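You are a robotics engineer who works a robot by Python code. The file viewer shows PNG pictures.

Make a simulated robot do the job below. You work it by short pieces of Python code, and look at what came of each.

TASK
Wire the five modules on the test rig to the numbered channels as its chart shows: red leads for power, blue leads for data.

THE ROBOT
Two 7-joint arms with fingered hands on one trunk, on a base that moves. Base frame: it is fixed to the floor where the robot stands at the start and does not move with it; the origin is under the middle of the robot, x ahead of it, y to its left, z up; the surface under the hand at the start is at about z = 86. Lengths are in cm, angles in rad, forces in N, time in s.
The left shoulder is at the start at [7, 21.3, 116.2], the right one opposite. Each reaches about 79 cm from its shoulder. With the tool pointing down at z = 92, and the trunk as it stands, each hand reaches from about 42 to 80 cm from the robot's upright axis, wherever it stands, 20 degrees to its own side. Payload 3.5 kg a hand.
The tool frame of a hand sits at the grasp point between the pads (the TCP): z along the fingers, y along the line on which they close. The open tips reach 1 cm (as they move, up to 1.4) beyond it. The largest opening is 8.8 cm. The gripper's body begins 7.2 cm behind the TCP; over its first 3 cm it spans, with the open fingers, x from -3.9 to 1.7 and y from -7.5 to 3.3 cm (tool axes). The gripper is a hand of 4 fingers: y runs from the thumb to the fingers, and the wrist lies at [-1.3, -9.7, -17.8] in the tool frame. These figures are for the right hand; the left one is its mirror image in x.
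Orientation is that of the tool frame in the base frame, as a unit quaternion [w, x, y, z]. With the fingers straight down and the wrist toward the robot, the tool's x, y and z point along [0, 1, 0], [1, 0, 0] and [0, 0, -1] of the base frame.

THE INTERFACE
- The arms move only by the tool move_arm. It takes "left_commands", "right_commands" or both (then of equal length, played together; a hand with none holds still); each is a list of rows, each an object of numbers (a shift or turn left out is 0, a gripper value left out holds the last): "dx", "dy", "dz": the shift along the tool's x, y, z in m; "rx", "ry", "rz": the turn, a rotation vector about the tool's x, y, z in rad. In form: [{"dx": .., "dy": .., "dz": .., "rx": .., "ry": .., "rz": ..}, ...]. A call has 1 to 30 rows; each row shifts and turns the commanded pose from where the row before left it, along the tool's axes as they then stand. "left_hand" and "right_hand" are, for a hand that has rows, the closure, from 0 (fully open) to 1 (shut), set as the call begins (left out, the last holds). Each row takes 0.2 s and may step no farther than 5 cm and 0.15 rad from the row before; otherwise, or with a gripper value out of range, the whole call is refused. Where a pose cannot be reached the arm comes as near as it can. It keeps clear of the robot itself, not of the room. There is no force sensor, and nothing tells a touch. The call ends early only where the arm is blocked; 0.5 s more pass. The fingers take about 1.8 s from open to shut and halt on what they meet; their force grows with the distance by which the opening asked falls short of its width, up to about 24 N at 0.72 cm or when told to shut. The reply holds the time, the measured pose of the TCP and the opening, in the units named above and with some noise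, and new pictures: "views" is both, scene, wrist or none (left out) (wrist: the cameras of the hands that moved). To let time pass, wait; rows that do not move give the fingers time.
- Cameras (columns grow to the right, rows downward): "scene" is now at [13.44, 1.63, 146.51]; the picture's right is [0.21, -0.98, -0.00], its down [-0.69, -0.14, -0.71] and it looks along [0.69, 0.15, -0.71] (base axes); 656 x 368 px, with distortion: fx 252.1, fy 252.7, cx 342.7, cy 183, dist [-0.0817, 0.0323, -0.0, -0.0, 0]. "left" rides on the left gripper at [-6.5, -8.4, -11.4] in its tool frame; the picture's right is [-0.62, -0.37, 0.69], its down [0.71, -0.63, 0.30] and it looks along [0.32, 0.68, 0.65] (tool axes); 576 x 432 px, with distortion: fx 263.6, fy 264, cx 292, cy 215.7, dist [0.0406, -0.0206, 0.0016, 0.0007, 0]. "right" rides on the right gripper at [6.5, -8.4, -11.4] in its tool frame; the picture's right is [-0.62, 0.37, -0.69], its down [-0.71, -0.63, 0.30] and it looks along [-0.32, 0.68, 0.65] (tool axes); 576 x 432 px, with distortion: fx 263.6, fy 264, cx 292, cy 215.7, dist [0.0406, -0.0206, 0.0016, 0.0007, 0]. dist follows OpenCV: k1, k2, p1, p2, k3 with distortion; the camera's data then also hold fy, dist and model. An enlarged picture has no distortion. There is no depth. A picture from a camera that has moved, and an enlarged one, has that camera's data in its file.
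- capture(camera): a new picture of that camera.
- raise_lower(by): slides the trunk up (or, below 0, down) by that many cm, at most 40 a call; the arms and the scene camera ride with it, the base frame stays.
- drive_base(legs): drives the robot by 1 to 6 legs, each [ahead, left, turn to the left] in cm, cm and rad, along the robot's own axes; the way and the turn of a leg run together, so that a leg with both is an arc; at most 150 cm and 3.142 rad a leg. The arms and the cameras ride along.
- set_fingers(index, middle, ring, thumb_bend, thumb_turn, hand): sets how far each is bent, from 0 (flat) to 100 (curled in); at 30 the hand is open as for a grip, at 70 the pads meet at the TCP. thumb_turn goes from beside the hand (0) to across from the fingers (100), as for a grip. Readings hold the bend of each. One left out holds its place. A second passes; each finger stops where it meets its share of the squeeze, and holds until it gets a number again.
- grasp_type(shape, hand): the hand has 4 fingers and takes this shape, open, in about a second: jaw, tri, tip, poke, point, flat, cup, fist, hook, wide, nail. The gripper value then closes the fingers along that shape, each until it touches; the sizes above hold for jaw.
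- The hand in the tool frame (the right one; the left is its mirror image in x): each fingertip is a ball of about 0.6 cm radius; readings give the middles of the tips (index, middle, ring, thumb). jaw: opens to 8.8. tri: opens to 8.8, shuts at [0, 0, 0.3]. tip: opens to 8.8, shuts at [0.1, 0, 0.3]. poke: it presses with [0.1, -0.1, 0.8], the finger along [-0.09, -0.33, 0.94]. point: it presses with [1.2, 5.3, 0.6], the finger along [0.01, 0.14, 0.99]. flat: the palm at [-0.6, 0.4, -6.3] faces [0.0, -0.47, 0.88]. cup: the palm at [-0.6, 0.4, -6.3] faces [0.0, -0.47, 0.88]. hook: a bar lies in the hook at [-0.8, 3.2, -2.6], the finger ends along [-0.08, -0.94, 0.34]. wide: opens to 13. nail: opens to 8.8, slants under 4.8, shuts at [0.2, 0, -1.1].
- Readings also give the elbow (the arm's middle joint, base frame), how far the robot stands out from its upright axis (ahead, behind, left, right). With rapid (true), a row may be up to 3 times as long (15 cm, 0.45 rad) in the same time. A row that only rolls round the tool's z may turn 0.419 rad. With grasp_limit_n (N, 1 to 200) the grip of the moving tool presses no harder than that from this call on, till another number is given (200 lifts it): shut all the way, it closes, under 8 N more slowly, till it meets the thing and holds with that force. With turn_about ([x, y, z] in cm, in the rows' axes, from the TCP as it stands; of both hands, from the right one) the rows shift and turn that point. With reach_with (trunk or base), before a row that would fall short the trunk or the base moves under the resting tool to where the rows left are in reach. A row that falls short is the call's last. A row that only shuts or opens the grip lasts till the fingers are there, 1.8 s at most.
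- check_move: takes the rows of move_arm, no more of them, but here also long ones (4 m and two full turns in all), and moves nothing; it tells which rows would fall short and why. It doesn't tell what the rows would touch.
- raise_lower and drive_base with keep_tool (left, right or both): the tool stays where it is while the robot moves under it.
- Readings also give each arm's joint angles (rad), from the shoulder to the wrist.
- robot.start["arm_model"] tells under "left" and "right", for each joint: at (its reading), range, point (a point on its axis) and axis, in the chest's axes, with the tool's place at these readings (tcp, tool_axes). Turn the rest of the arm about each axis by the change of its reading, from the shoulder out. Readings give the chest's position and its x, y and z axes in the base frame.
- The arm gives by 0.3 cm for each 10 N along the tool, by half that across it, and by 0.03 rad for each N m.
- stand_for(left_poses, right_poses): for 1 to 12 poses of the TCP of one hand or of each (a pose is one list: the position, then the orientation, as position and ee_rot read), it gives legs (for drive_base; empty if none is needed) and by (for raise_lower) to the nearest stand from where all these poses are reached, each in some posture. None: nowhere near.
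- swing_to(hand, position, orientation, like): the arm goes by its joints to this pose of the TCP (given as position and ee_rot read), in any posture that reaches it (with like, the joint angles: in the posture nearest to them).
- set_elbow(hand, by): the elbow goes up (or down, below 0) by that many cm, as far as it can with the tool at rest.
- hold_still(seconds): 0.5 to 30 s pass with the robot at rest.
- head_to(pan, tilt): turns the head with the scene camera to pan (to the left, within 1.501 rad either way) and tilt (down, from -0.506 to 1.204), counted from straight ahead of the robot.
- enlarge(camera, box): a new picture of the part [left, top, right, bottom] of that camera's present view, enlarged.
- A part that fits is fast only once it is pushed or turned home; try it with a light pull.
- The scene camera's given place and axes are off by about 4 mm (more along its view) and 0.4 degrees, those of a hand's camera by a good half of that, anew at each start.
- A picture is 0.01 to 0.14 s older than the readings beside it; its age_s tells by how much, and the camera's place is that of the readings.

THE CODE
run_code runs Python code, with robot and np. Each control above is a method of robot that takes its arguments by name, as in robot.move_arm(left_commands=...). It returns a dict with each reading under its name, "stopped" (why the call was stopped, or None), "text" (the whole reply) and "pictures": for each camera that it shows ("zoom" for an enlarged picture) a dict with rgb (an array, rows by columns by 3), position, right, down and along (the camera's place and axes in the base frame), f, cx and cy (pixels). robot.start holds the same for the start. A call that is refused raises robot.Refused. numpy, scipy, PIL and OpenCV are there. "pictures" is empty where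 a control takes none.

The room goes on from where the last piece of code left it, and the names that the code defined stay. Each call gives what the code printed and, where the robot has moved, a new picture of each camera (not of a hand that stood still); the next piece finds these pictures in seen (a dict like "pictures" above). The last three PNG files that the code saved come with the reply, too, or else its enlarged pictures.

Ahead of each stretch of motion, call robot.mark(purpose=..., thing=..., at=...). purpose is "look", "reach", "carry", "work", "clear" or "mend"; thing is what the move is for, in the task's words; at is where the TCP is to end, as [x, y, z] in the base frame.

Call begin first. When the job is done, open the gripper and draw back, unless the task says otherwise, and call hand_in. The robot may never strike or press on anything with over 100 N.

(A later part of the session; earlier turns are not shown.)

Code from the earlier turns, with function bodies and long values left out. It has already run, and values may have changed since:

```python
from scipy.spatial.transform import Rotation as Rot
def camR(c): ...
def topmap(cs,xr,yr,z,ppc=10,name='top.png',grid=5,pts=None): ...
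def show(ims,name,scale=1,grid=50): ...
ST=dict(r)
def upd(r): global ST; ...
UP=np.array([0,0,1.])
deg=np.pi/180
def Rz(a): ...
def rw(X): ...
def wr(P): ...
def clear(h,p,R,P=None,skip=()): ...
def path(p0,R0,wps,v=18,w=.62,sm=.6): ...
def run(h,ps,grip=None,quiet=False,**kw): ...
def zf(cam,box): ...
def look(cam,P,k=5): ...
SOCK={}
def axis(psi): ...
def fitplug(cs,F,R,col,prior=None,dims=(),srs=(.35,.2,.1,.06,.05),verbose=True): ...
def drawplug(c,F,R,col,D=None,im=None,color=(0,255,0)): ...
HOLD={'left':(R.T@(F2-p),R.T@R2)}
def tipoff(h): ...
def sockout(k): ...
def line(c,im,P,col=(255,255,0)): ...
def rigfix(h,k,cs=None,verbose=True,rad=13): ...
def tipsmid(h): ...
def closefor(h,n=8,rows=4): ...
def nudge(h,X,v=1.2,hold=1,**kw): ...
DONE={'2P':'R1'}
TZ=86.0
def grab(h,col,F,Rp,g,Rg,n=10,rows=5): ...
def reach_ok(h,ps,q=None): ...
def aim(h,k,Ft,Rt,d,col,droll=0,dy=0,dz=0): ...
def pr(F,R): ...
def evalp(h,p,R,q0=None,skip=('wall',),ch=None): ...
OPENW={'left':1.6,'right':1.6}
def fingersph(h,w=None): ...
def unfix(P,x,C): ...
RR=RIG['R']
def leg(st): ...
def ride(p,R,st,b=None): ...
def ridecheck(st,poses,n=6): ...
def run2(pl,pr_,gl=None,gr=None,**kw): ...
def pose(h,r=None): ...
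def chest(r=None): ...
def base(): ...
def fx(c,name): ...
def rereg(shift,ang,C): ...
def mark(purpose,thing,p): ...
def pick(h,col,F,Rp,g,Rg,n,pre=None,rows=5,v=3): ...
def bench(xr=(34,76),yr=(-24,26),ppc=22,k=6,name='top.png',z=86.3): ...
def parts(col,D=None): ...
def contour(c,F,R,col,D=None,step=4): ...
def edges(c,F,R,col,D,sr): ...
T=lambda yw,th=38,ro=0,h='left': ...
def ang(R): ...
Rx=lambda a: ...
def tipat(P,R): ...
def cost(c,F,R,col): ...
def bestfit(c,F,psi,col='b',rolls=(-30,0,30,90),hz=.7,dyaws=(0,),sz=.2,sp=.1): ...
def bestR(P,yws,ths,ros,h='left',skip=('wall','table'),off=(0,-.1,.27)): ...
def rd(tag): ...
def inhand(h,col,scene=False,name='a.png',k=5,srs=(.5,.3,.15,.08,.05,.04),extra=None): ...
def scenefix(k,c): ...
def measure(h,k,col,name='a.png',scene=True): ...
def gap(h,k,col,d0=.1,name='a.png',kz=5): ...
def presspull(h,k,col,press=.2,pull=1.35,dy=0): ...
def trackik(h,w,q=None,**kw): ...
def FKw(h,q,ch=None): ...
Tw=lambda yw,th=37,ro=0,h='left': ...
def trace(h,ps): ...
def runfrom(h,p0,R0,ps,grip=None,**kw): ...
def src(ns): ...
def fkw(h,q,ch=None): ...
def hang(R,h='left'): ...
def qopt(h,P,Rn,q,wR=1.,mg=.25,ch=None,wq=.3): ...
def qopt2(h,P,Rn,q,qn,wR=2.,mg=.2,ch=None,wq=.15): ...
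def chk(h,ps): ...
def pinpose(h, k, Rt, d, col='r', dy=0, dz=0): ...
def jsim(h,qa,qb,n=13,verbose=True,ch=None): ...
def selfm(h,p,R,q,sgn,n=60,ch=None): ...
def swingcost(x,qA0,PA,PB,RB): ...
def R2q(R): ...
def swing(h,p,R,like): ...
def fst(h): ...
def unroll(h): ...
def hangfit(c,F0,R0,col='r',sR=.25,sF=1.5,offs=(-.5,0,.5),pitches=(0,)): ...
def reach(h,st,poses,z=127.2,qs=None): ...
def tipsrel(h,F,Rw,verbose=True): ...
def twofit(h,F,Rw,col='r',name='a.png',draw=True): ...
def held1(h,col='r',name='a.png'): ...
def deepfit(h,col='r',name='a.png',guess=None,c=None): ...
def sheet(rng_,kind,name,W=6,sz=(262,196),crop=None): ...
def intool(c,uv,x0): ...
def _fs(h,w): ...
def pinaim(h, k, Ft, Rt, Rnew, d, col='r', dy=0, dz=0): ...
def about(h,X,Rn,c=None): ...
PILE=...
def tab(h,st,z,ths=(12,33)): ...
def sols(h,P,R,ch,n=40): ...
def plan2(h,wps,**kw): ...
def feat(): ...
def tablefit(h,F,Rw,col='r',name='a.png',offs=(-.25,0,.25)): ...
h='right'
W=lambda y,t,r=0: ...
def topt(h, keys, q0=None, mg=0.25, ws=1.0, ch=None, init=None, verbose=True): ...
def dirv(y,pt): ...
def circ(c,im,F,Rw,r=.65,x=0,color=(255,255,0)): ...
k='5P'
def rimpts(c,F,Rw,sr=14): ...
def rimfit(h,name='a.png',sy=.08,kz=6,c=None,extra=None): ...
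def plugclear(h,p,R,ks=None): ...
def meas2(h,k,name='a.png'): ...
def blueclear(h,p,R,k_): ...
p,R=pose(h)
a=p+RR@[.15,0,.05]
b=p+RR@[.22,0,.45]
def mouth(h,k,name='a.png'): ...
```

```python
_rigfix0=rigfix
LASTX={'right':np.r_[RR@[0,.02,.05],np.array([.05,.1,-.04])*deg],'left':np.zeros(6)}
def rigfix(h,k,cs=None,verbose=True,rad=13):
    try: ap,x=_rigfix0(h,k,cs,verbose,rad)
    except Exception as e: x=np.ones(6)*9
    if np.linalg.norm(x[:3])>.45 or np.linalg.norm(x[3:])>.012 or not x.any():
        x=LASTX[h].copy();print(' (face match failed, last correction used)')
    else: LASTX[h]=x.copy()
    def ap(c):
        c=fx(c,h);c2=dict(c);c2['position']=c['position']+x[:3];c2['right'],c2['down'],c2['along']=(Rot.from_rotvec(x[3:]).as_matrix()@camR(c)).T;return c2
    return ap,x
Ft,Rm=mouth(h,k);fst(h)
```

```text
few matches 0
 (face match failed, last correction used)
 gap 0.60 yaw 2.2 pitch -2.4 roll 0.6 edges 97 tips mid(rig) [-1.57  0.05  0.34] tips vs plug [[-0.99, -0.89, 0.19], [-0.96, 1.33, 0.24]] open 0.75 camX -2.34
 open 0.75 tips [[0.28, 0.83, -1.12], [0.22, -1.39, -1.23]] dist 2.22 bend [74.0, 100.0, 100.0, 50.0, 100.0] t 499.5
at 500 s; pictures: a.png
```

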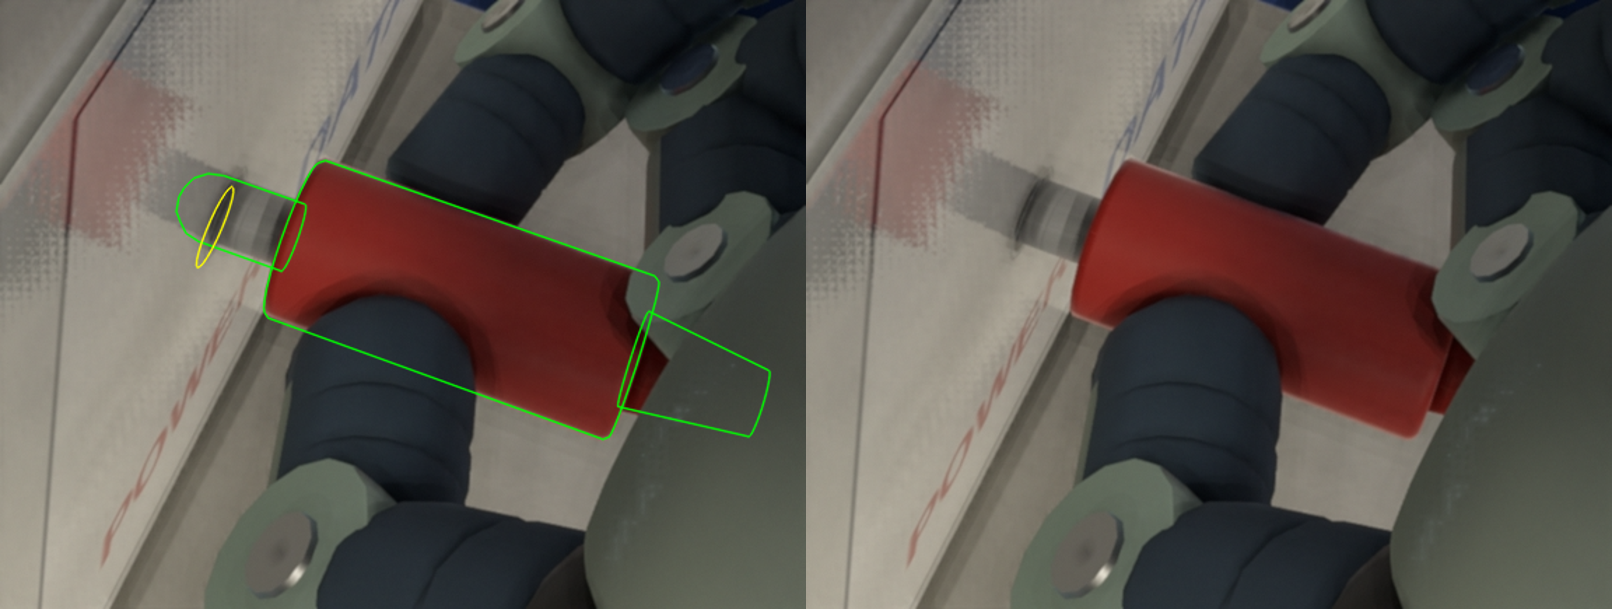

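```python
p,R=pose(h);m=wr(tipsmid(h))-SOCK[k]+[0,.02,.05];tgt=np.array([-4.05,0,-.05]);q=p+RR@(tgt-m)
mark('work','red plug in channel 5 power: push it home from behind',q)
run(h,[(p,R)]*2+path(p,R,[(q,R)],v=3,sm=.3)+[(q,R)],grip=.775);fst(h)
Ft,Rm=mouth(h,k)
```

```text
t 502.1 right [ 74.48 -14.71  89.94] err [ 0.19 -0.03  0.04] [-0.   0.1  0.1] open 2.19 q [ 1.81 -0.03 -0.48  1.81  0.4  -0.    2.43] chest z 123.1
 open 2.19 tips [[0.18, 1.68, -1.0], [0.2, -1.67, -1.25]] dist 3.36 bend [71.0, 93.0, 95.0, 50.0, 100.0] t 502.1
 gap 0.60 yaw 3.9 pitch 6.2 roll -0.0 edges 158 tips mid(rig) [-4.01 -0.25 -0.14] tips vs plug [[-3.51, -1.62, 0.2], [-3.29, 1.72, 0.42]] open 2.19 camX -4.60
at 502 s; pictures: scene, right, a.png
```

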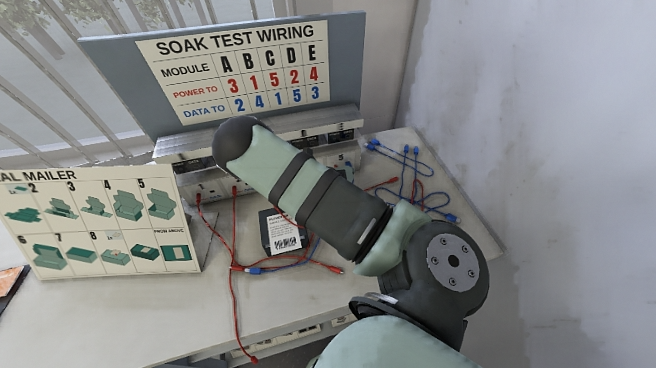

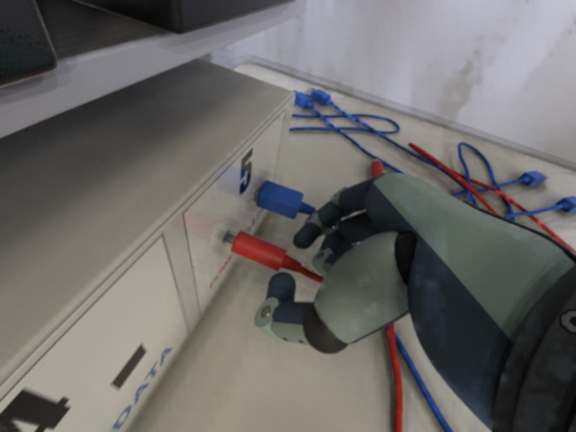

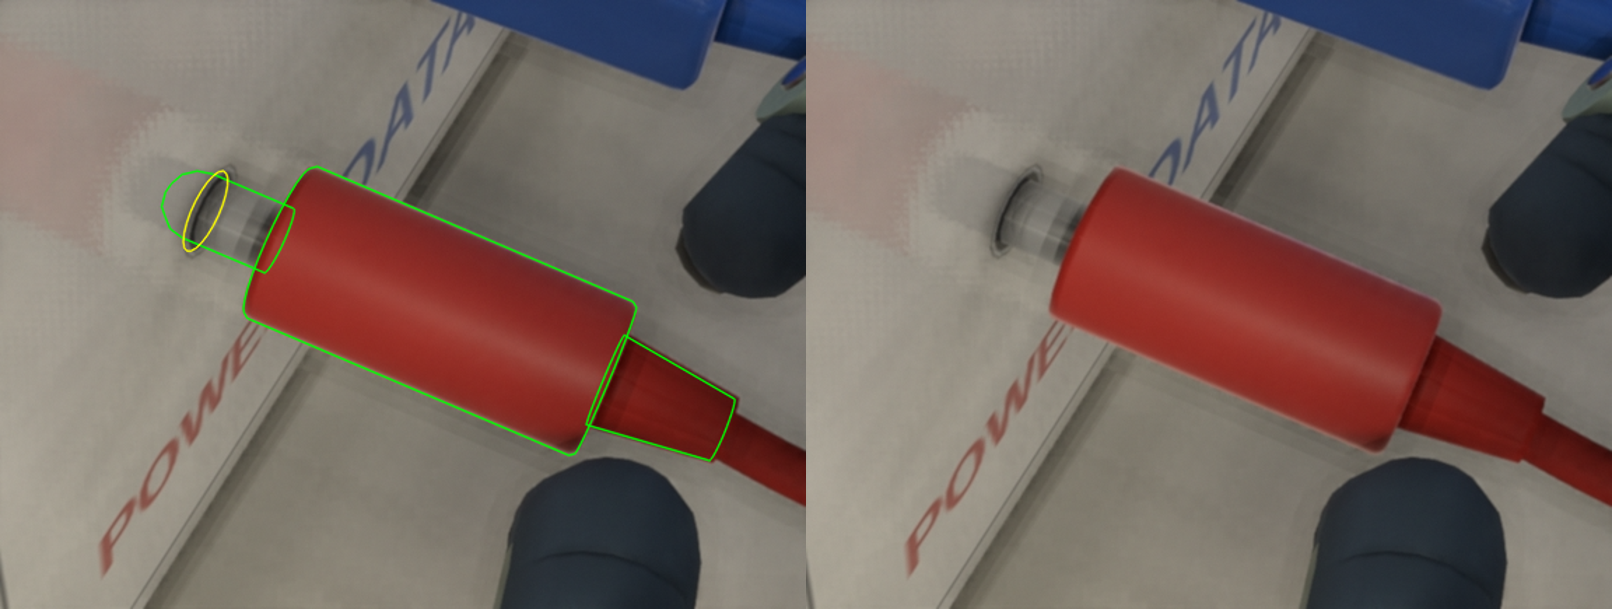

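```python
nudge(h,[0,0,-.33],hold=0)
r=upd(robot.move_arm(right_commands=[{}]*4,right_hand=.95,grasp_limit_n=10));fst(h)
Ft,Rm=mouth(h,k)
```

```text
t 503.0 right [ 74.58 -14.78  89.6 ] err [ 0.1  -0.07 -0.01] [0. 0. 0.] open 2.12 q [ 1.8  -0.03 -0.48  1.8   0.4  -0.    2.44] chest z 123.1
 open 0.26 tips [[0.3, 0.5, -1.08], [0.21, -1.02, -1.12]] dist 1.52 bend [75.0, 98.0, 100.0, 50.0, 100.0] t 505.1
 gap 0.57 yaw 3.7 pitch 1.2 roll -0.1 edges 138 tips mid(rig) [-3.74 -0.14 -0.3 ] tips vs plug [[-3.2, -0.64, -0.18], [-3.15, 0.88, -0.2]] open 0.26 camX -4.62
at 505 s; pictures: scene, right, a.png
```

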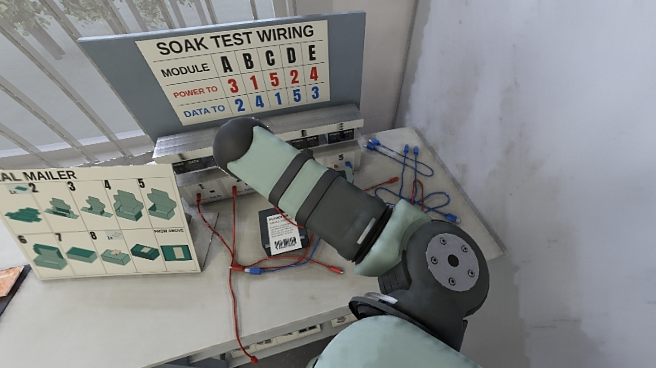

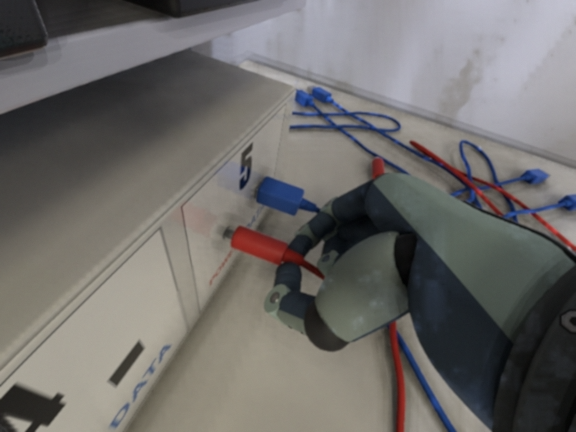

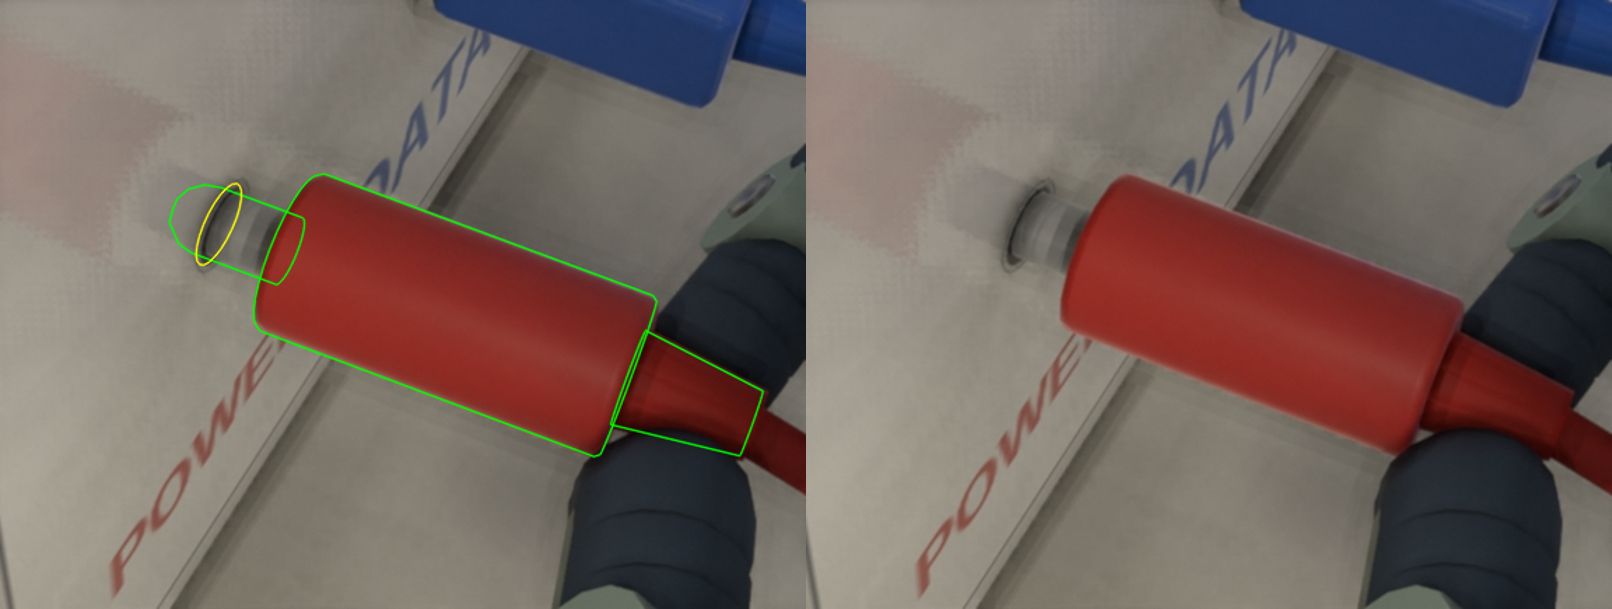

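```python
p,R=pose(h);a=p+RR@[.15,.2,.08];b=p+RR@[.8,.25,.1]
run(h,path(p,R,[(a,R,1.),(b,R,1.2)],sm=.2)+[(b,R)])
Ft,Rm=mouth(h,k);fst(h)
```

```text
t 506.7 right [ 74.75 -14.53  89.64] err [-0.56 -0.05 -0.08] [-0.  -0.1  0.1] open 0.21 q [ 1.8  -0.02 -0.48  1.78  0.4  -0.02  2.43] chest z 123.09
 gap 0.47 yaw 1.8 pitch 1.5 roll -0.1 edges 136 tips mid(rig) [-3.5  -0.13 -0.4 ] tips vs plug [[-2.98, -0.74, -0.34], [-3.09, 0.73, -0.21]] open 0.21 camX -4.27
 open 0.21 tips [[0.35, 0.61, -1.0], [0.26, -0.84, -1.23]] dist 1.47 bend [75.0, 94.0, 96.0, 50.0, 100.0] t 506.7
at 507 s; pictures: scene, a.png
```

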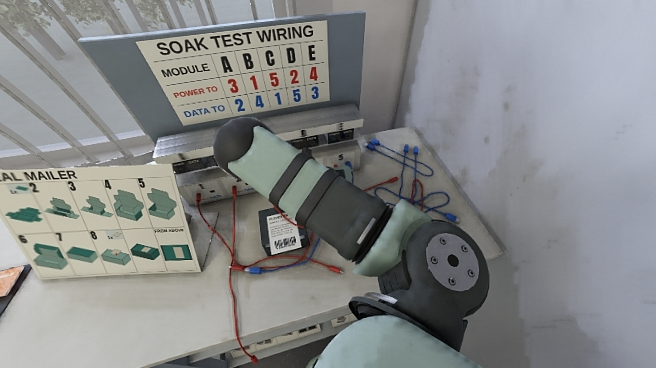

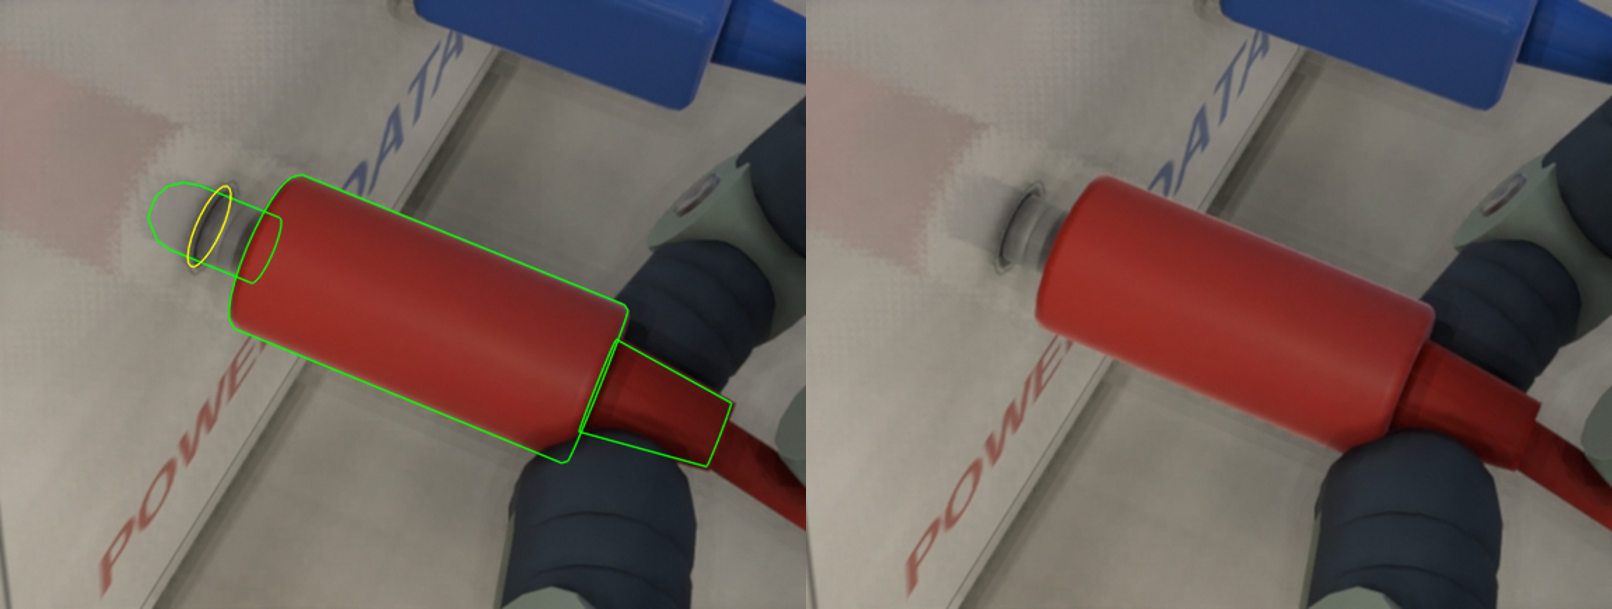

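```python
nudge(h,[.4,.1,.15],v=.9)
Ft,Rm=mouth(h,k);fst(h)
```

```text
t 507.8 right [ 75.18 -14.43  89.79] err [ 0.04 -0.04  0.  ] [-0. -0.  0.] open 0.24 q [ 1.8  -0.02 -0.48  1.76  0.4  -0.04  2.42] chest z 123.09
 gap 0.09 yaw 0.8 pitch -0.7 roll -0.0 edges 135 tips mid(rig) [-3.14 -0.03 -0.16] tips vs plug [[-2.97, -0.7, -0.23], [-3.11, 0.76, -0.11]] open 0.24 camX -3.86
 open 0.24 tips [[0.35, 0.61, -1.0], [0.26, -0.84, -1.23]] dist 1.47 bend [75.0, 94.0, 96.0, 50.0, 100.0] t 507.8
at 508 s; pictures: scene, right, a.png
```

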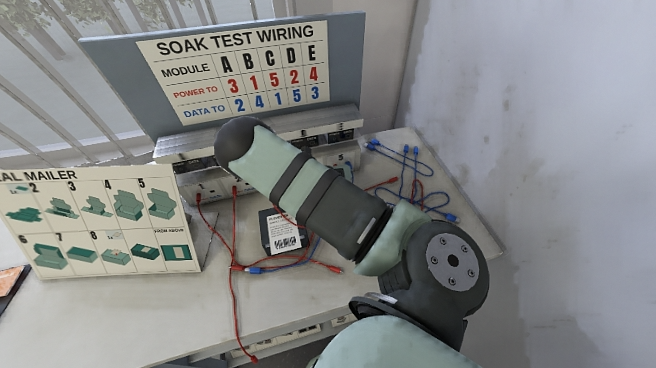

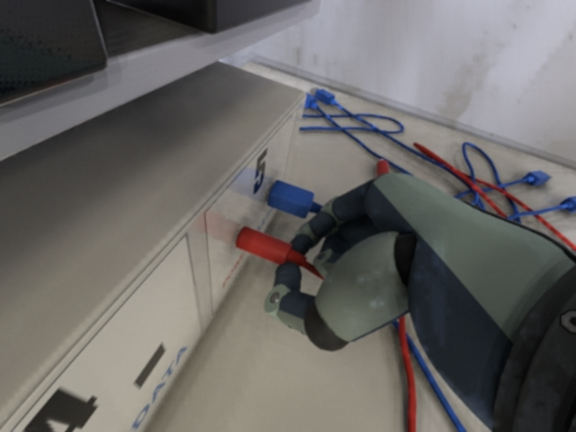

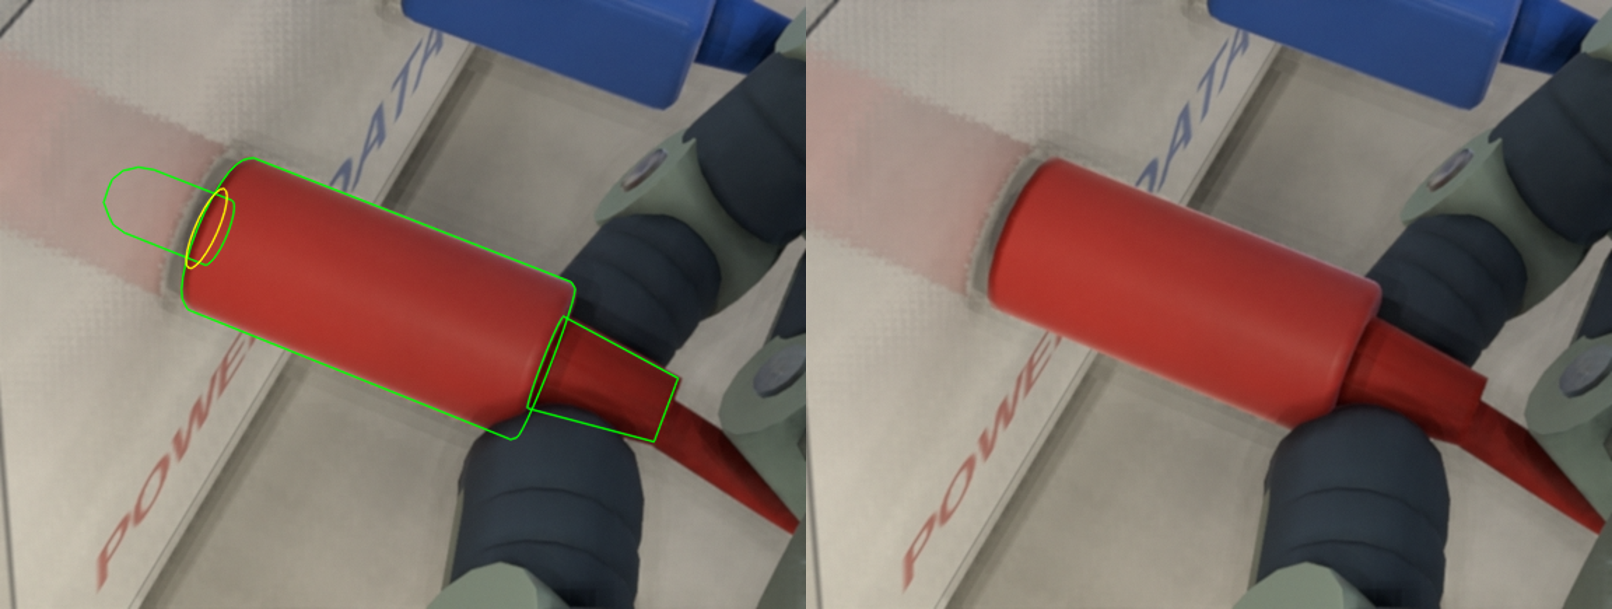

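```python
presspull(h,k,'r',press=.25,pull=1.5);fst(h)
```

```text
t 509.5 right [ 74.52 -14.42  89.69] err [ 0.58  0.14 -0.1 ] [ 0.2  0.  -0.2] open 0.14 q [ 1.81 -0.03 -0.47  1.8   0.41 -0.01  2.44] chest z 123.09
 GAP -0.01 [-0.02 -0.03] yaw -0.5 pitch 0.7 roll -0.0 edges 161 tips [[-3.53, -0.61, -0.51], [-3.72, 0.8, -0.23]] mid [-3.62  0.09 -0.37] open 0.14
 open 0.14 tips [[0.28, 0.56, -0.87], [0.26, -0.84, -1.23]] dist 1.45 bend [75.0, 94.0, 96.0, 50.0, 100.0] t 509.5
at 510 s; pictures: scene, right, a.png
```

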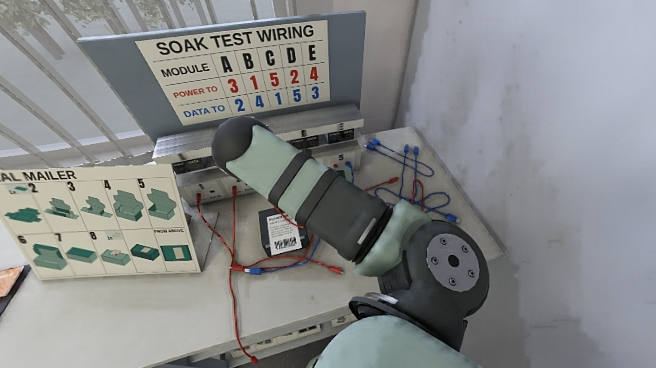

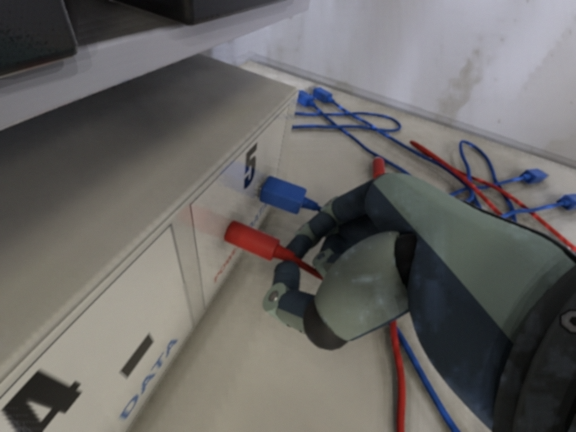

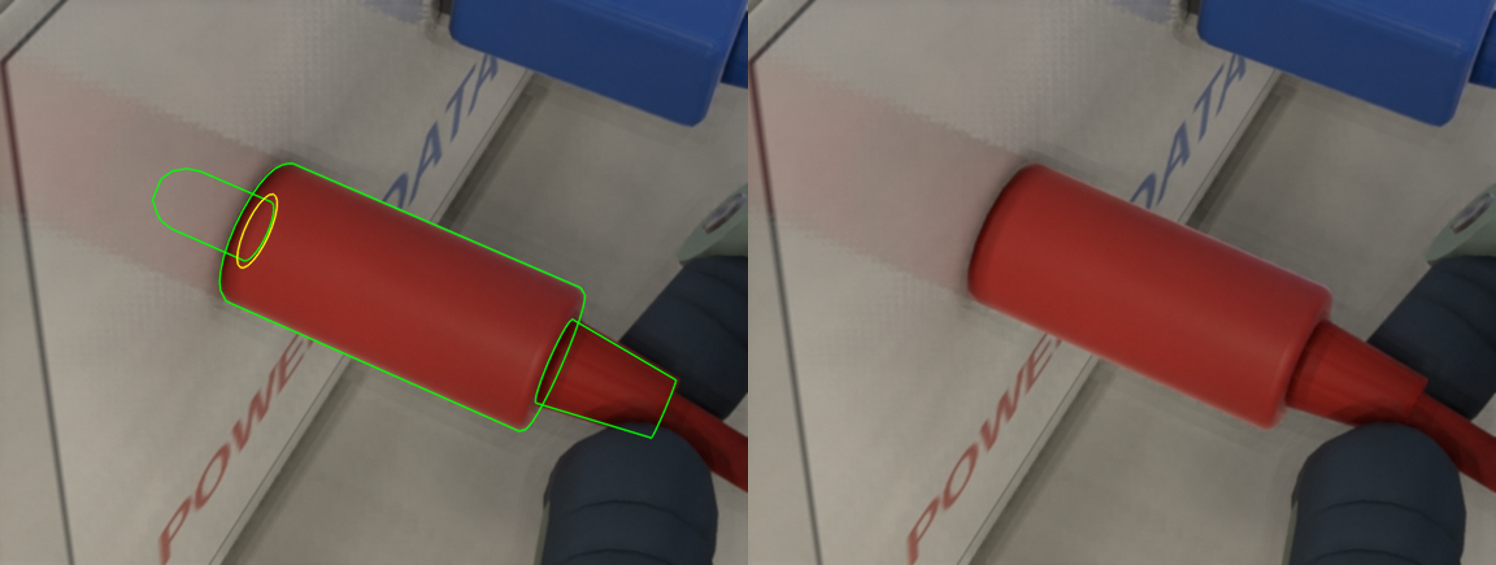

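```python
DONE['5P']='R4';PILE['R4a']=(72,-33.8,-78);PILE.pop('R4b')
OPENW[h]=2.0
def pickpose(h,F,psi,th=12,back=1.7,hz=.6,tip=(.25,-.1,-1.07)):
    Rg=Tw(psi,th,0,h);s=-1 if h=='left' else 1;P=np.array([F[0],F[1],TZ+hz])-axis(psi*deg)*back
    return P-Rg@np.array([s*tip[0],tip[1],tip[2]]),Rg
F5=np.array([46,-30.4,86.65])+axis(147*deg)*1.4
pg,Rg=pickpose(h,F5,147);print(pg)
for s in sols(h,pg,Rg,chest()): pass
p,R=pose(h)
wps=[(p+RR@[-2,0,2.5],R,7),((68,-20,99),W(25,25),14),((58,-29,98),W(95,14),14),(pg+[1.5,-.5,6],W(147,12),12)]
ps=plan2(h,wps,w=.68);trace(h,ps)
```

```text
[ 46.325 -30.492  85.501]
    [ 0.06  1.89  1.13  2.   -0.91 -0.3  -1.8 ] m 0.51 elbow [ 48. -39. 130.]
    [ 0.96  2.21  0.81  2.04 -0.17 -0.4  -2.03] m 0.36 elbow [ 37. -45. 131.]
    [ 2.33  1.3  -1.41  1.96 -1.26 -0.2  -1.71] m 0.21 elbow [ 52. -35. 126.]
    [-1.09  0.36 -1.93  1.95  1.36 -0.16 -2.48] m 0.06 elbow [ 21. -43. 110.]
sim rows 25 err 0.01 margin 0.06 q [ 2.52  1.13 -1.67  2.05 -1.32 -0.31 -1.65] elbow [ 52. -33. 131.] {'rig': (2.3, 36, 0), 'board': (21.6, 51, 0), 'table': (3.4, 46, 0), 'wall': (10.9, 49, 23), 'box': (5.8, 20, 0)}
check: every row is in reach
0.41/1 0.43/1 0.45/1 0.47/1 0.45/3 0.33/3 0.24/3 0.17/3 0.12/3 0.08/3 0.06/3 0.06/3 0.07/3 0.09/3 0.13/3 0.17/3 0.22/3 0.17/4 0.14/4 0.13/4 0.12/4 0.13/4 0.14/4 0.15/4 0.15/4
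at 510 s; pictures: scene
```

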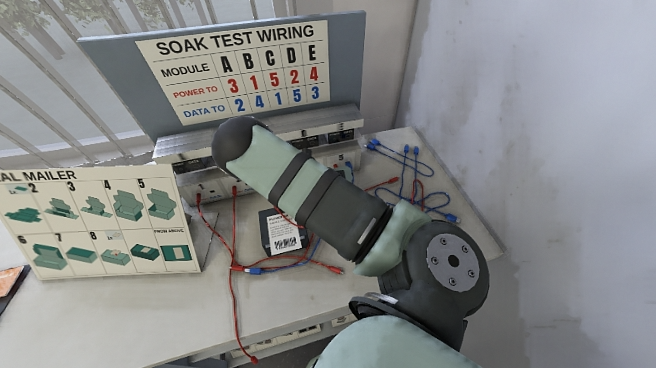

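```python
wps=[(p+RR@[-1.5,0,2.8],R,7),((71,-23,98),W(25,25),14),((60,-33,96),W(95,14),14),(pg+[1.,-.5,5],W(147,12),12)]
ps=plan2(h,wps,w=.68);trace(h,ps)
if plan2.ok:
    mark('clear','red plug in channel 5 power',ps[3][0]);run(h,[(p,R)]*2+ps[:4],grip=.775,quiet=True) if False else None
    mark('reach','red lead for channel 4 power',ps[-1][0]);run(h,[(p,R)]*2+ps,grip=.775)
    c=fx(robot.capture(camera=h)['pictures'][h],h);cs=[zf(h,b) for b in ([0,0,288,216],[288,0,576,216],[0,216,288,432],[144,108,432,324])]
    topmap(cs+[c],(38,66),(-48,-14),86.6,ppc=25,name='top.png')
```

```text
sim rows 25 err 0.00 margin 0.09 q [ 2.48  1.16 -1.63  2.04 -1.32 -0.29 -1.67] elbow [ 52. -33. 130.] {'rig': (2.3, 36, 0), 'board': (21.6, 51, 0), 'table': (3.4, 46, 0), 'wall': (10.6, 49, 21), 'box': (5.8, 20, 0)}
check: every row is in reach
0.41/1 0.43/1 0.45/1 0.48/1 0.49/3 0.41/3 0.35/3 0.30/3 0.25/3 0.22/3 0.21/3 0.22/3 0.24/3 0.28/3 0.29/4 0.22/4 0.17/4 0.13/4 0.10/4 0.09/4 0.09/4 0.11/4 0.13/4 0.15/4 0.15/4
t 515.9 right [ 47.11 -30.89  90.47] err [-0.21  0.1  -0.03] [-0.3  0.1  0.2] open 2.0 q [ 2.53  1.16 -1.66  2.06 -1.29 -0.29 -1.69] chest z 123.06
at 516 s; pictures: scene, right, top.png
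```

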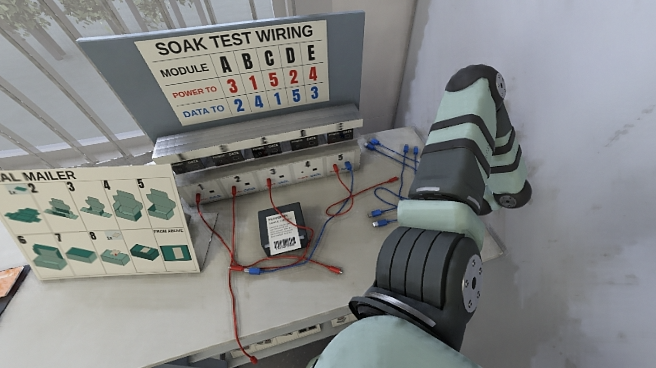

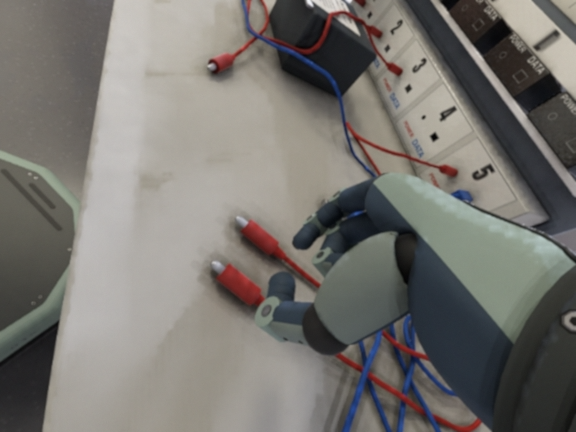

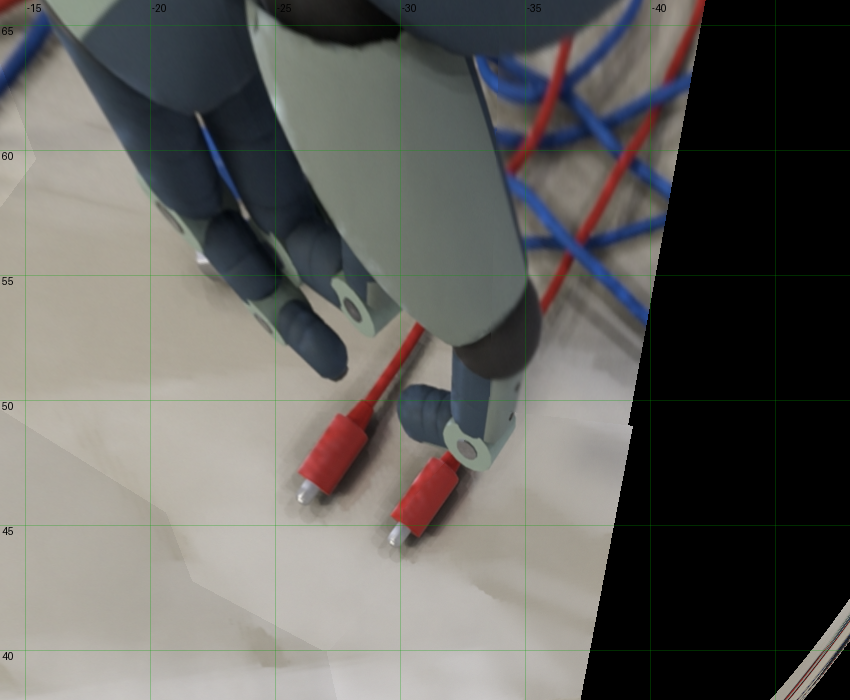

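```python
F_,R_=tablefit(h,np.array([45.0,-30.2,86.65]),Rz(146*deg),'r',offs=(-.3,0,.3))
psi=np.arctan2(R_[1,0],R_[0,0])/deg
pg,Rg=pickpose(h,F_,psi,th=13,back=1.85,hz=.62);print(pg,clear(h,pg,Rg))
ps=plan2(h,[(pg+[0,0,2.],Rg,7),(pg,Rg,3)])
if plan2.ok:
    mark('reach','red lead for channel 4 power',pg);run(h,ps+[ps[-1]]);F_,R_=tablefit(h,F_,R_,'r')
```

```text
fit 110 [ 44.94 -30.2   86.67] yaw 138.8 pitch 0.1 roll 0.0
 tips vs plug [[-2.12, -2.21, 4.89], [-2.22, 0.97, 5.03]] mid [-2.17 -0.62  4.96]
[ 46.51  -31.191  85.521] {'rig': (28.5, 32), 'board': (54.7, 42), 'table': (-0.0, 40), 'wall': (13.4, 0), 'box': (25.6, 42)}
sim rows 9 err 0.00 margin 0.17 q [ 2.36  1.31 -1.44  1.94 -1.26 -0.21 -1.65] elbow [ 52. -35. 126.] {'rig': (27.9, 32, 0), 'board': (52.1, 54, 0), 'table': (0.0, 40, 7), 'wall': (10.2, 49, 6), 'box': (25.1, 42, 0)}
check: every row is in reach
t 518.0 right [ 46.5  -31.31  85.51] err [-0.01 -0.12 -0.01] [ 0.1 -0.3  0.2] open 2.01 q [ 2.55  1.32 -1.58  1.95 -1.21 -0.22 -1.68] chest z 123.06
 fit 115 [ 45.13 -30.1   86.7 ] yaw 137.6 pitch -1.3 roll -0.0
 tips vs plug [[-1.83, -1.42, -0.17], [-1.86, 1.83, 0.0]] mid [-1.84  0.2  -0.08]
at 518 s; pictures: scene, right, a.png
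```

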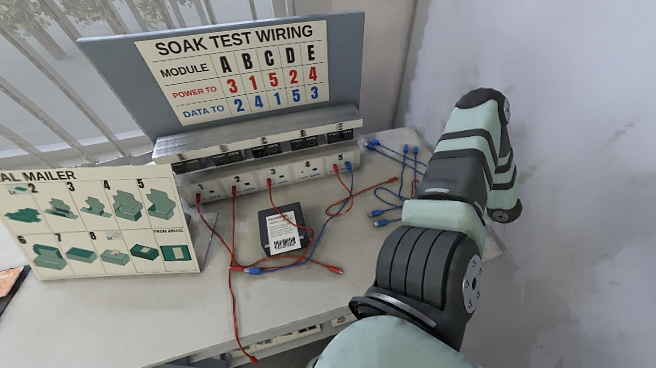

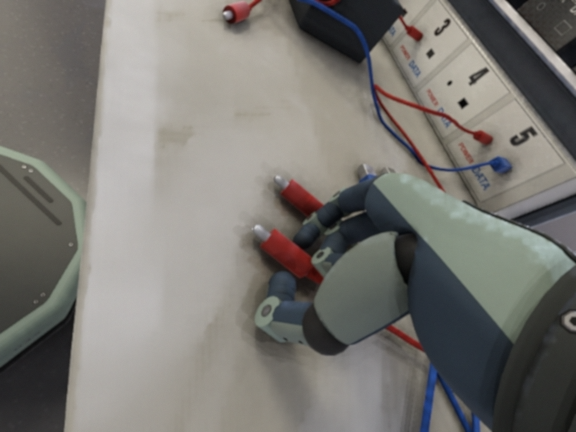

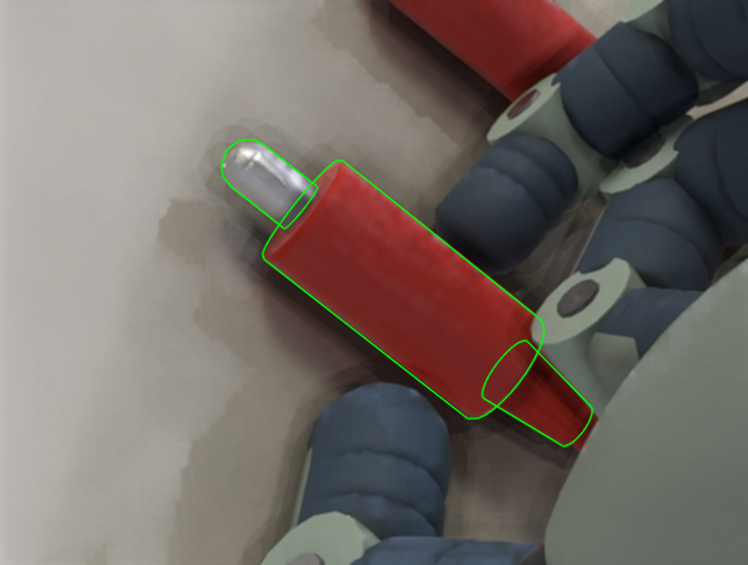

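```python
closefor(h,7,5);fst(h);OPENW[h]=.85
p,R=pose(h);HOLD[h]=(R.T@(F_-p),R.T@R_);held1(h,'r');rimfit(h)
wps=[(p+[1,-.7,4],W(134,20),8),((56,-35,96),W(105,26),12),((65,-36,104),W(62,42),13),((71,-37,115),W(30,63),14),((72,-39,129),W(12,88),12),((72,-40,145),W(12,102),10)]
ps=plan2(h,wps,w=.6);trace(h,ps)
```

```text
t 519.5 open 0.9 [ 0.22  0.92 -1.09  0.26 -1.16 -1.23]
 open 0.9 tips [[0.22, 0.92, -1.09], [0.26, -1.16, -1.23]] dist 2.09 bend [74.0, 97.0, 99.0, 50.0, 100.0] t 519.5
 score [0.8  0.32]
 in tool [ 2.11 -0.1  -0.74] was [ 2.04  0.19 -0.76] tilt 19.1 yaw 1.2 roll -0.1 open 0.9 tipdist 2.09 score [0.86 0.02] edges 133
  [[-1.88, -1.05, -0.29], [-1.93, 1.03, -0.14]]
 rimfit [ 2.12 -0.11 -0.75] tilt 19.8 yaw 1.7 rim 0 edges 161 [[-1.87, -1.08, -0.33], [-1.95, 1.0, -0.18]]
sim rows 37 err 0.06 margin 0.01 q [ 2.48  0.07 -1.95  2.07 -0.74  0.8   1.99] elbow [ 43.  -9. 147.] {'rig': (16.9, 43, 19), 'board': (45.6, 53, 29), 'table': (0.1, 40, 0), 'wall': (6.4, 49, 8), 'box': (26.2, 42, 0)}
check: every row is in reach
0.24/4 0.20/4 0.13/4 0.06/4 0.01/4 0.01/4 0.01/4 0.01/4 0.01/4 0.01/4 0.01/4 0.01/4 0.01/4 0.02/4 0.05/4 0.06/4 0.07/4 0.08/4 0.11/4 0.15/4 0.20/4 0.23/4 0.24/4 0.25/3 0.24/3 0.23/3 0.24/3 0.25/3 0.26/3 0.28/3 0.31/3 0.33/3 0.36/3 0.39/3 0.42/3 0.44/3 0.44/3
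at 520 s; pictures: scene, right, a.png
```

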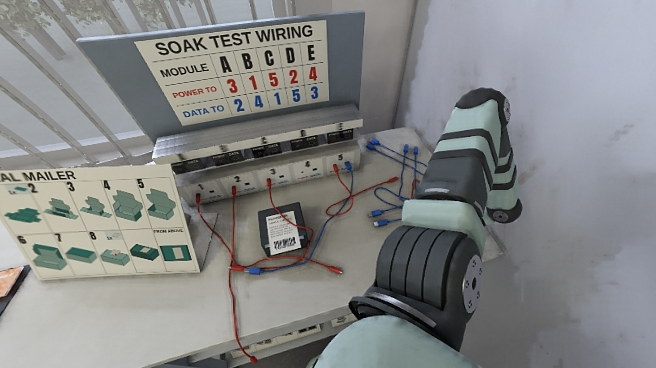

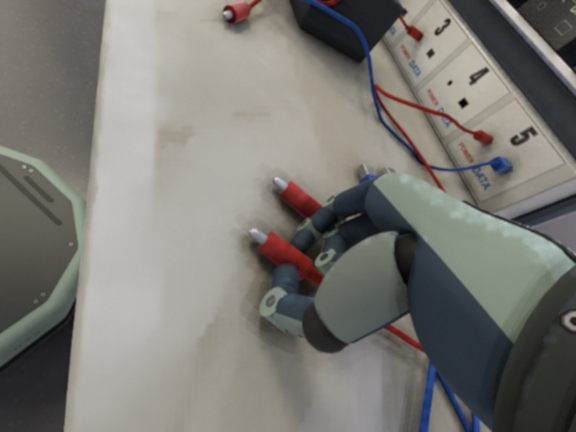

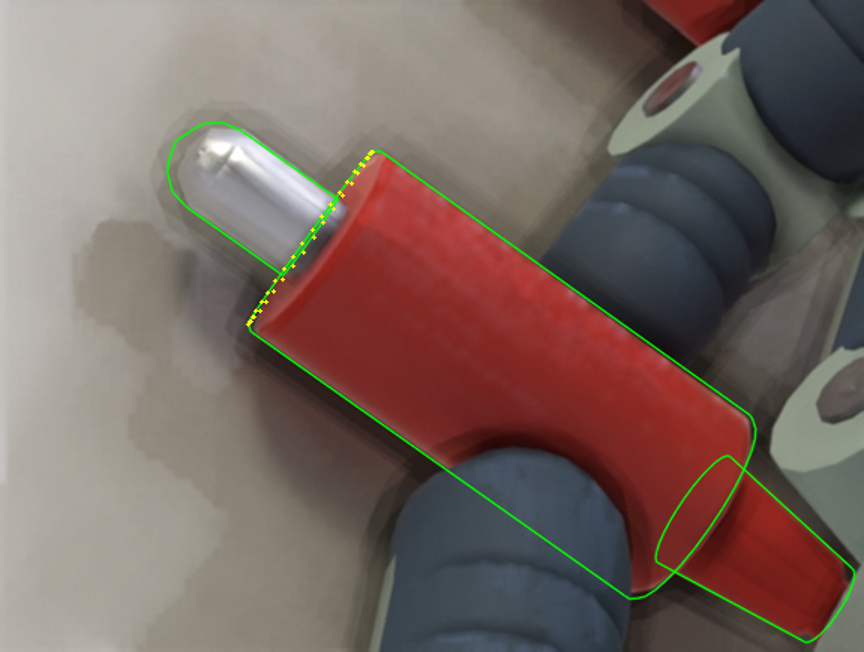

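```python
f,Q=HOLD[h];HOLD[h]=(f,Rot.from_euler('y',5*deg).as_matrix()@Q);rimfit(h,name=None)
keys=[dict(p=p+[1,-.7,4],a=dirv(134,2),wp=2),dict(p=(55,-34,95),a=dirv(105,10),wa=2),dict(p=(64,-36,103),a=dirv(65,28),wa=2),dict(p=(71,-37,115),a=dirv(30,50)),dict(p=(72,-39,129),a=dirv(12,72)),dict(p=(72,-40,145),a=dirv(0,88))]
q0=np.array(ST['right_joint angles']);qe=np.array([2.55,.1,-1.8,2.1,-.7,.85,1.8])
Q_,o=topt(h,keys,init=[q0+(qe-q0)*t for t in (0,.2,.45,.7,.9,1)])
wps=[(o[0][0],o[0][1],8)]+[(a,b,13) for a,b in o[1:4]]+[((72,-39,129),W(14,88),12),((72,-40,145),W(12,102),10)]
ps=plan2(h,wps,w=.6);trace(h,ps)
```

```text
rimfit [ 2.12 -0.11 -0.75] tilt 19.8 yaw 1.6 rim 0 edges 162 [[-1.88, -1.09, -0.33], [-1.95, 0.99, -0.18]]
[ 47.5 -32.   89.5] yaw 134 th 23 roll -8 | plug yaw 132 pitch 3 [ 2.56  1.17 -1.63  1.96 -1.19 -0.32 -1.29] m 0.28
[ 55. -34.  95.] yaw 104 th 24 roll -12 | plug yaw 101 pitch 4 [ 2.65  1.   -1.73  1.94 -1.22 -0.19 -0.66] m 0.25
[ 64.1 -35.9 103. ] yaw 61 th 35 roll -5 | plug yaw 58 pitch 15 [ 2.72  0.81 -1.79  2.06 -1.22  0.19  0.03] m 0.24
[ 71.1 -37.  115. ] yaw 31 th 64 roll -2 | plug yaw 27 pitch 44 [ 2.72  0.61 -1.73  2.19 -1.22  0.66  0.63] m 0.24
[ 72.1 -39.  129. ] yaw 20 th 90 roll -2 | plug yaw 10 pitch 69 [ 2.72  0.39 -1.81  2.21 -1.22  0.89  1.08] m 0.25
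[ 72.  -40.  144.9] yaw 24 th 72 roll 4 | plug yaw 77 pitch 87 [ 2.72  0.27 -1.95  1.98 -1.22  0.95  1.47] m 0.25
sim rows 38 err 0.00 margin 0.13 q [ 2.48  0.07 -1.95  2.07 -0.74  0.8   1.99] elbow [ 43.  -9. 147.] {'rig': (16.9, 43, 20), 'board': (46.2, 53, 33), 'table': (0.1, 40, 0), 'wall': (8.9, 49, 9), 'box': (26.2, 42, 0)}
check: every row is in reach
0.25/4 0.23/4 0.22/4 0.20/4 0.17/4 0.15/4 0.15/4 0.15/4 0.16/4 0.14/4 0.13/4 0.13/4 0.14/4 0.15/4 0.17/4 0.17/4 0.16/4 0.15/4 0.14/4 0.15/4 0.17/4 0.19/4 0.20/4 0.21/4 0.23/4 0.26/3 0.25/3 0.25/3 0.26/3 0.27/3 0.29/3 0.32/3 0.34/3 0.37/3 0.40/3 0.42/3 0.44/3 0.44/3
at 520 s; pictures: scene, 1572_zoom.png
```

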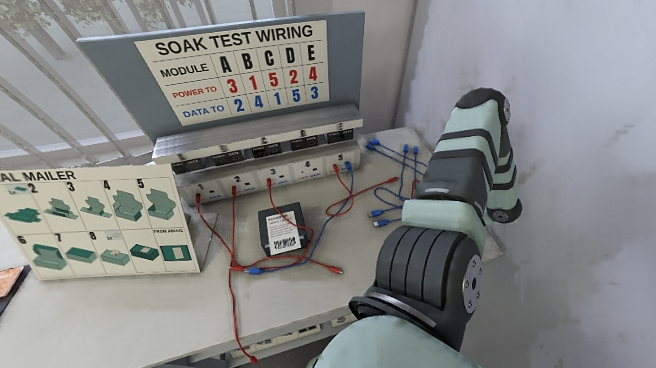

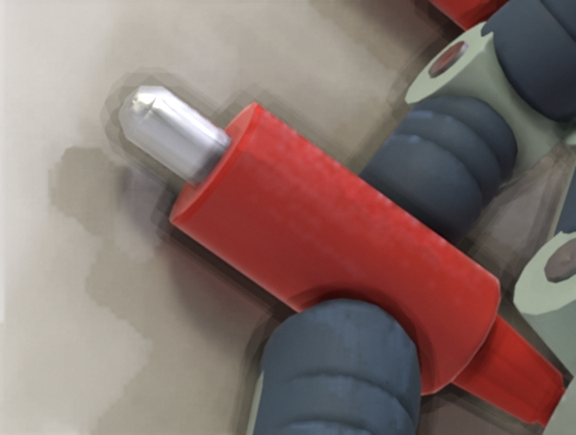

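```python
mark('carry','red lead for channel 4 power: lift it out of the pile',ps[-1][0]);run(h,ps);fst(h)
held1(h,'r')
```

```text
t 529.6 right [ 72.03 -40.   144.91] err [ 0.03  0.   -0.09] [ 0.1 -0.2  0.2] open 0.77 q [ 2.66  0.04 -1.84  2.08 -0.65  0.77  1.86] chest z 123.09
 open 0.77 tips [[0.31, 0.85, -1.08], [0.25, -1.24, -1.19]] dist 2.09 bend [74.0, 100.0, 100.0, 50.0, 100.0] t 529.6
 score [0.68 0.33]
 in tool [ 2.1  -0.01 -0.46] was [ 2.12 -0.11 -0.75] tilt 11.8 yaw 2.5 roll -0.4 open 0.77 tipdist 2.09 score [0.84 0.04] edges 125
  [[-1.84, -0.94, 0.24], [-2.02, 1.14, 0.34]]
at 531 s; pictures: scene, right, a.png
```

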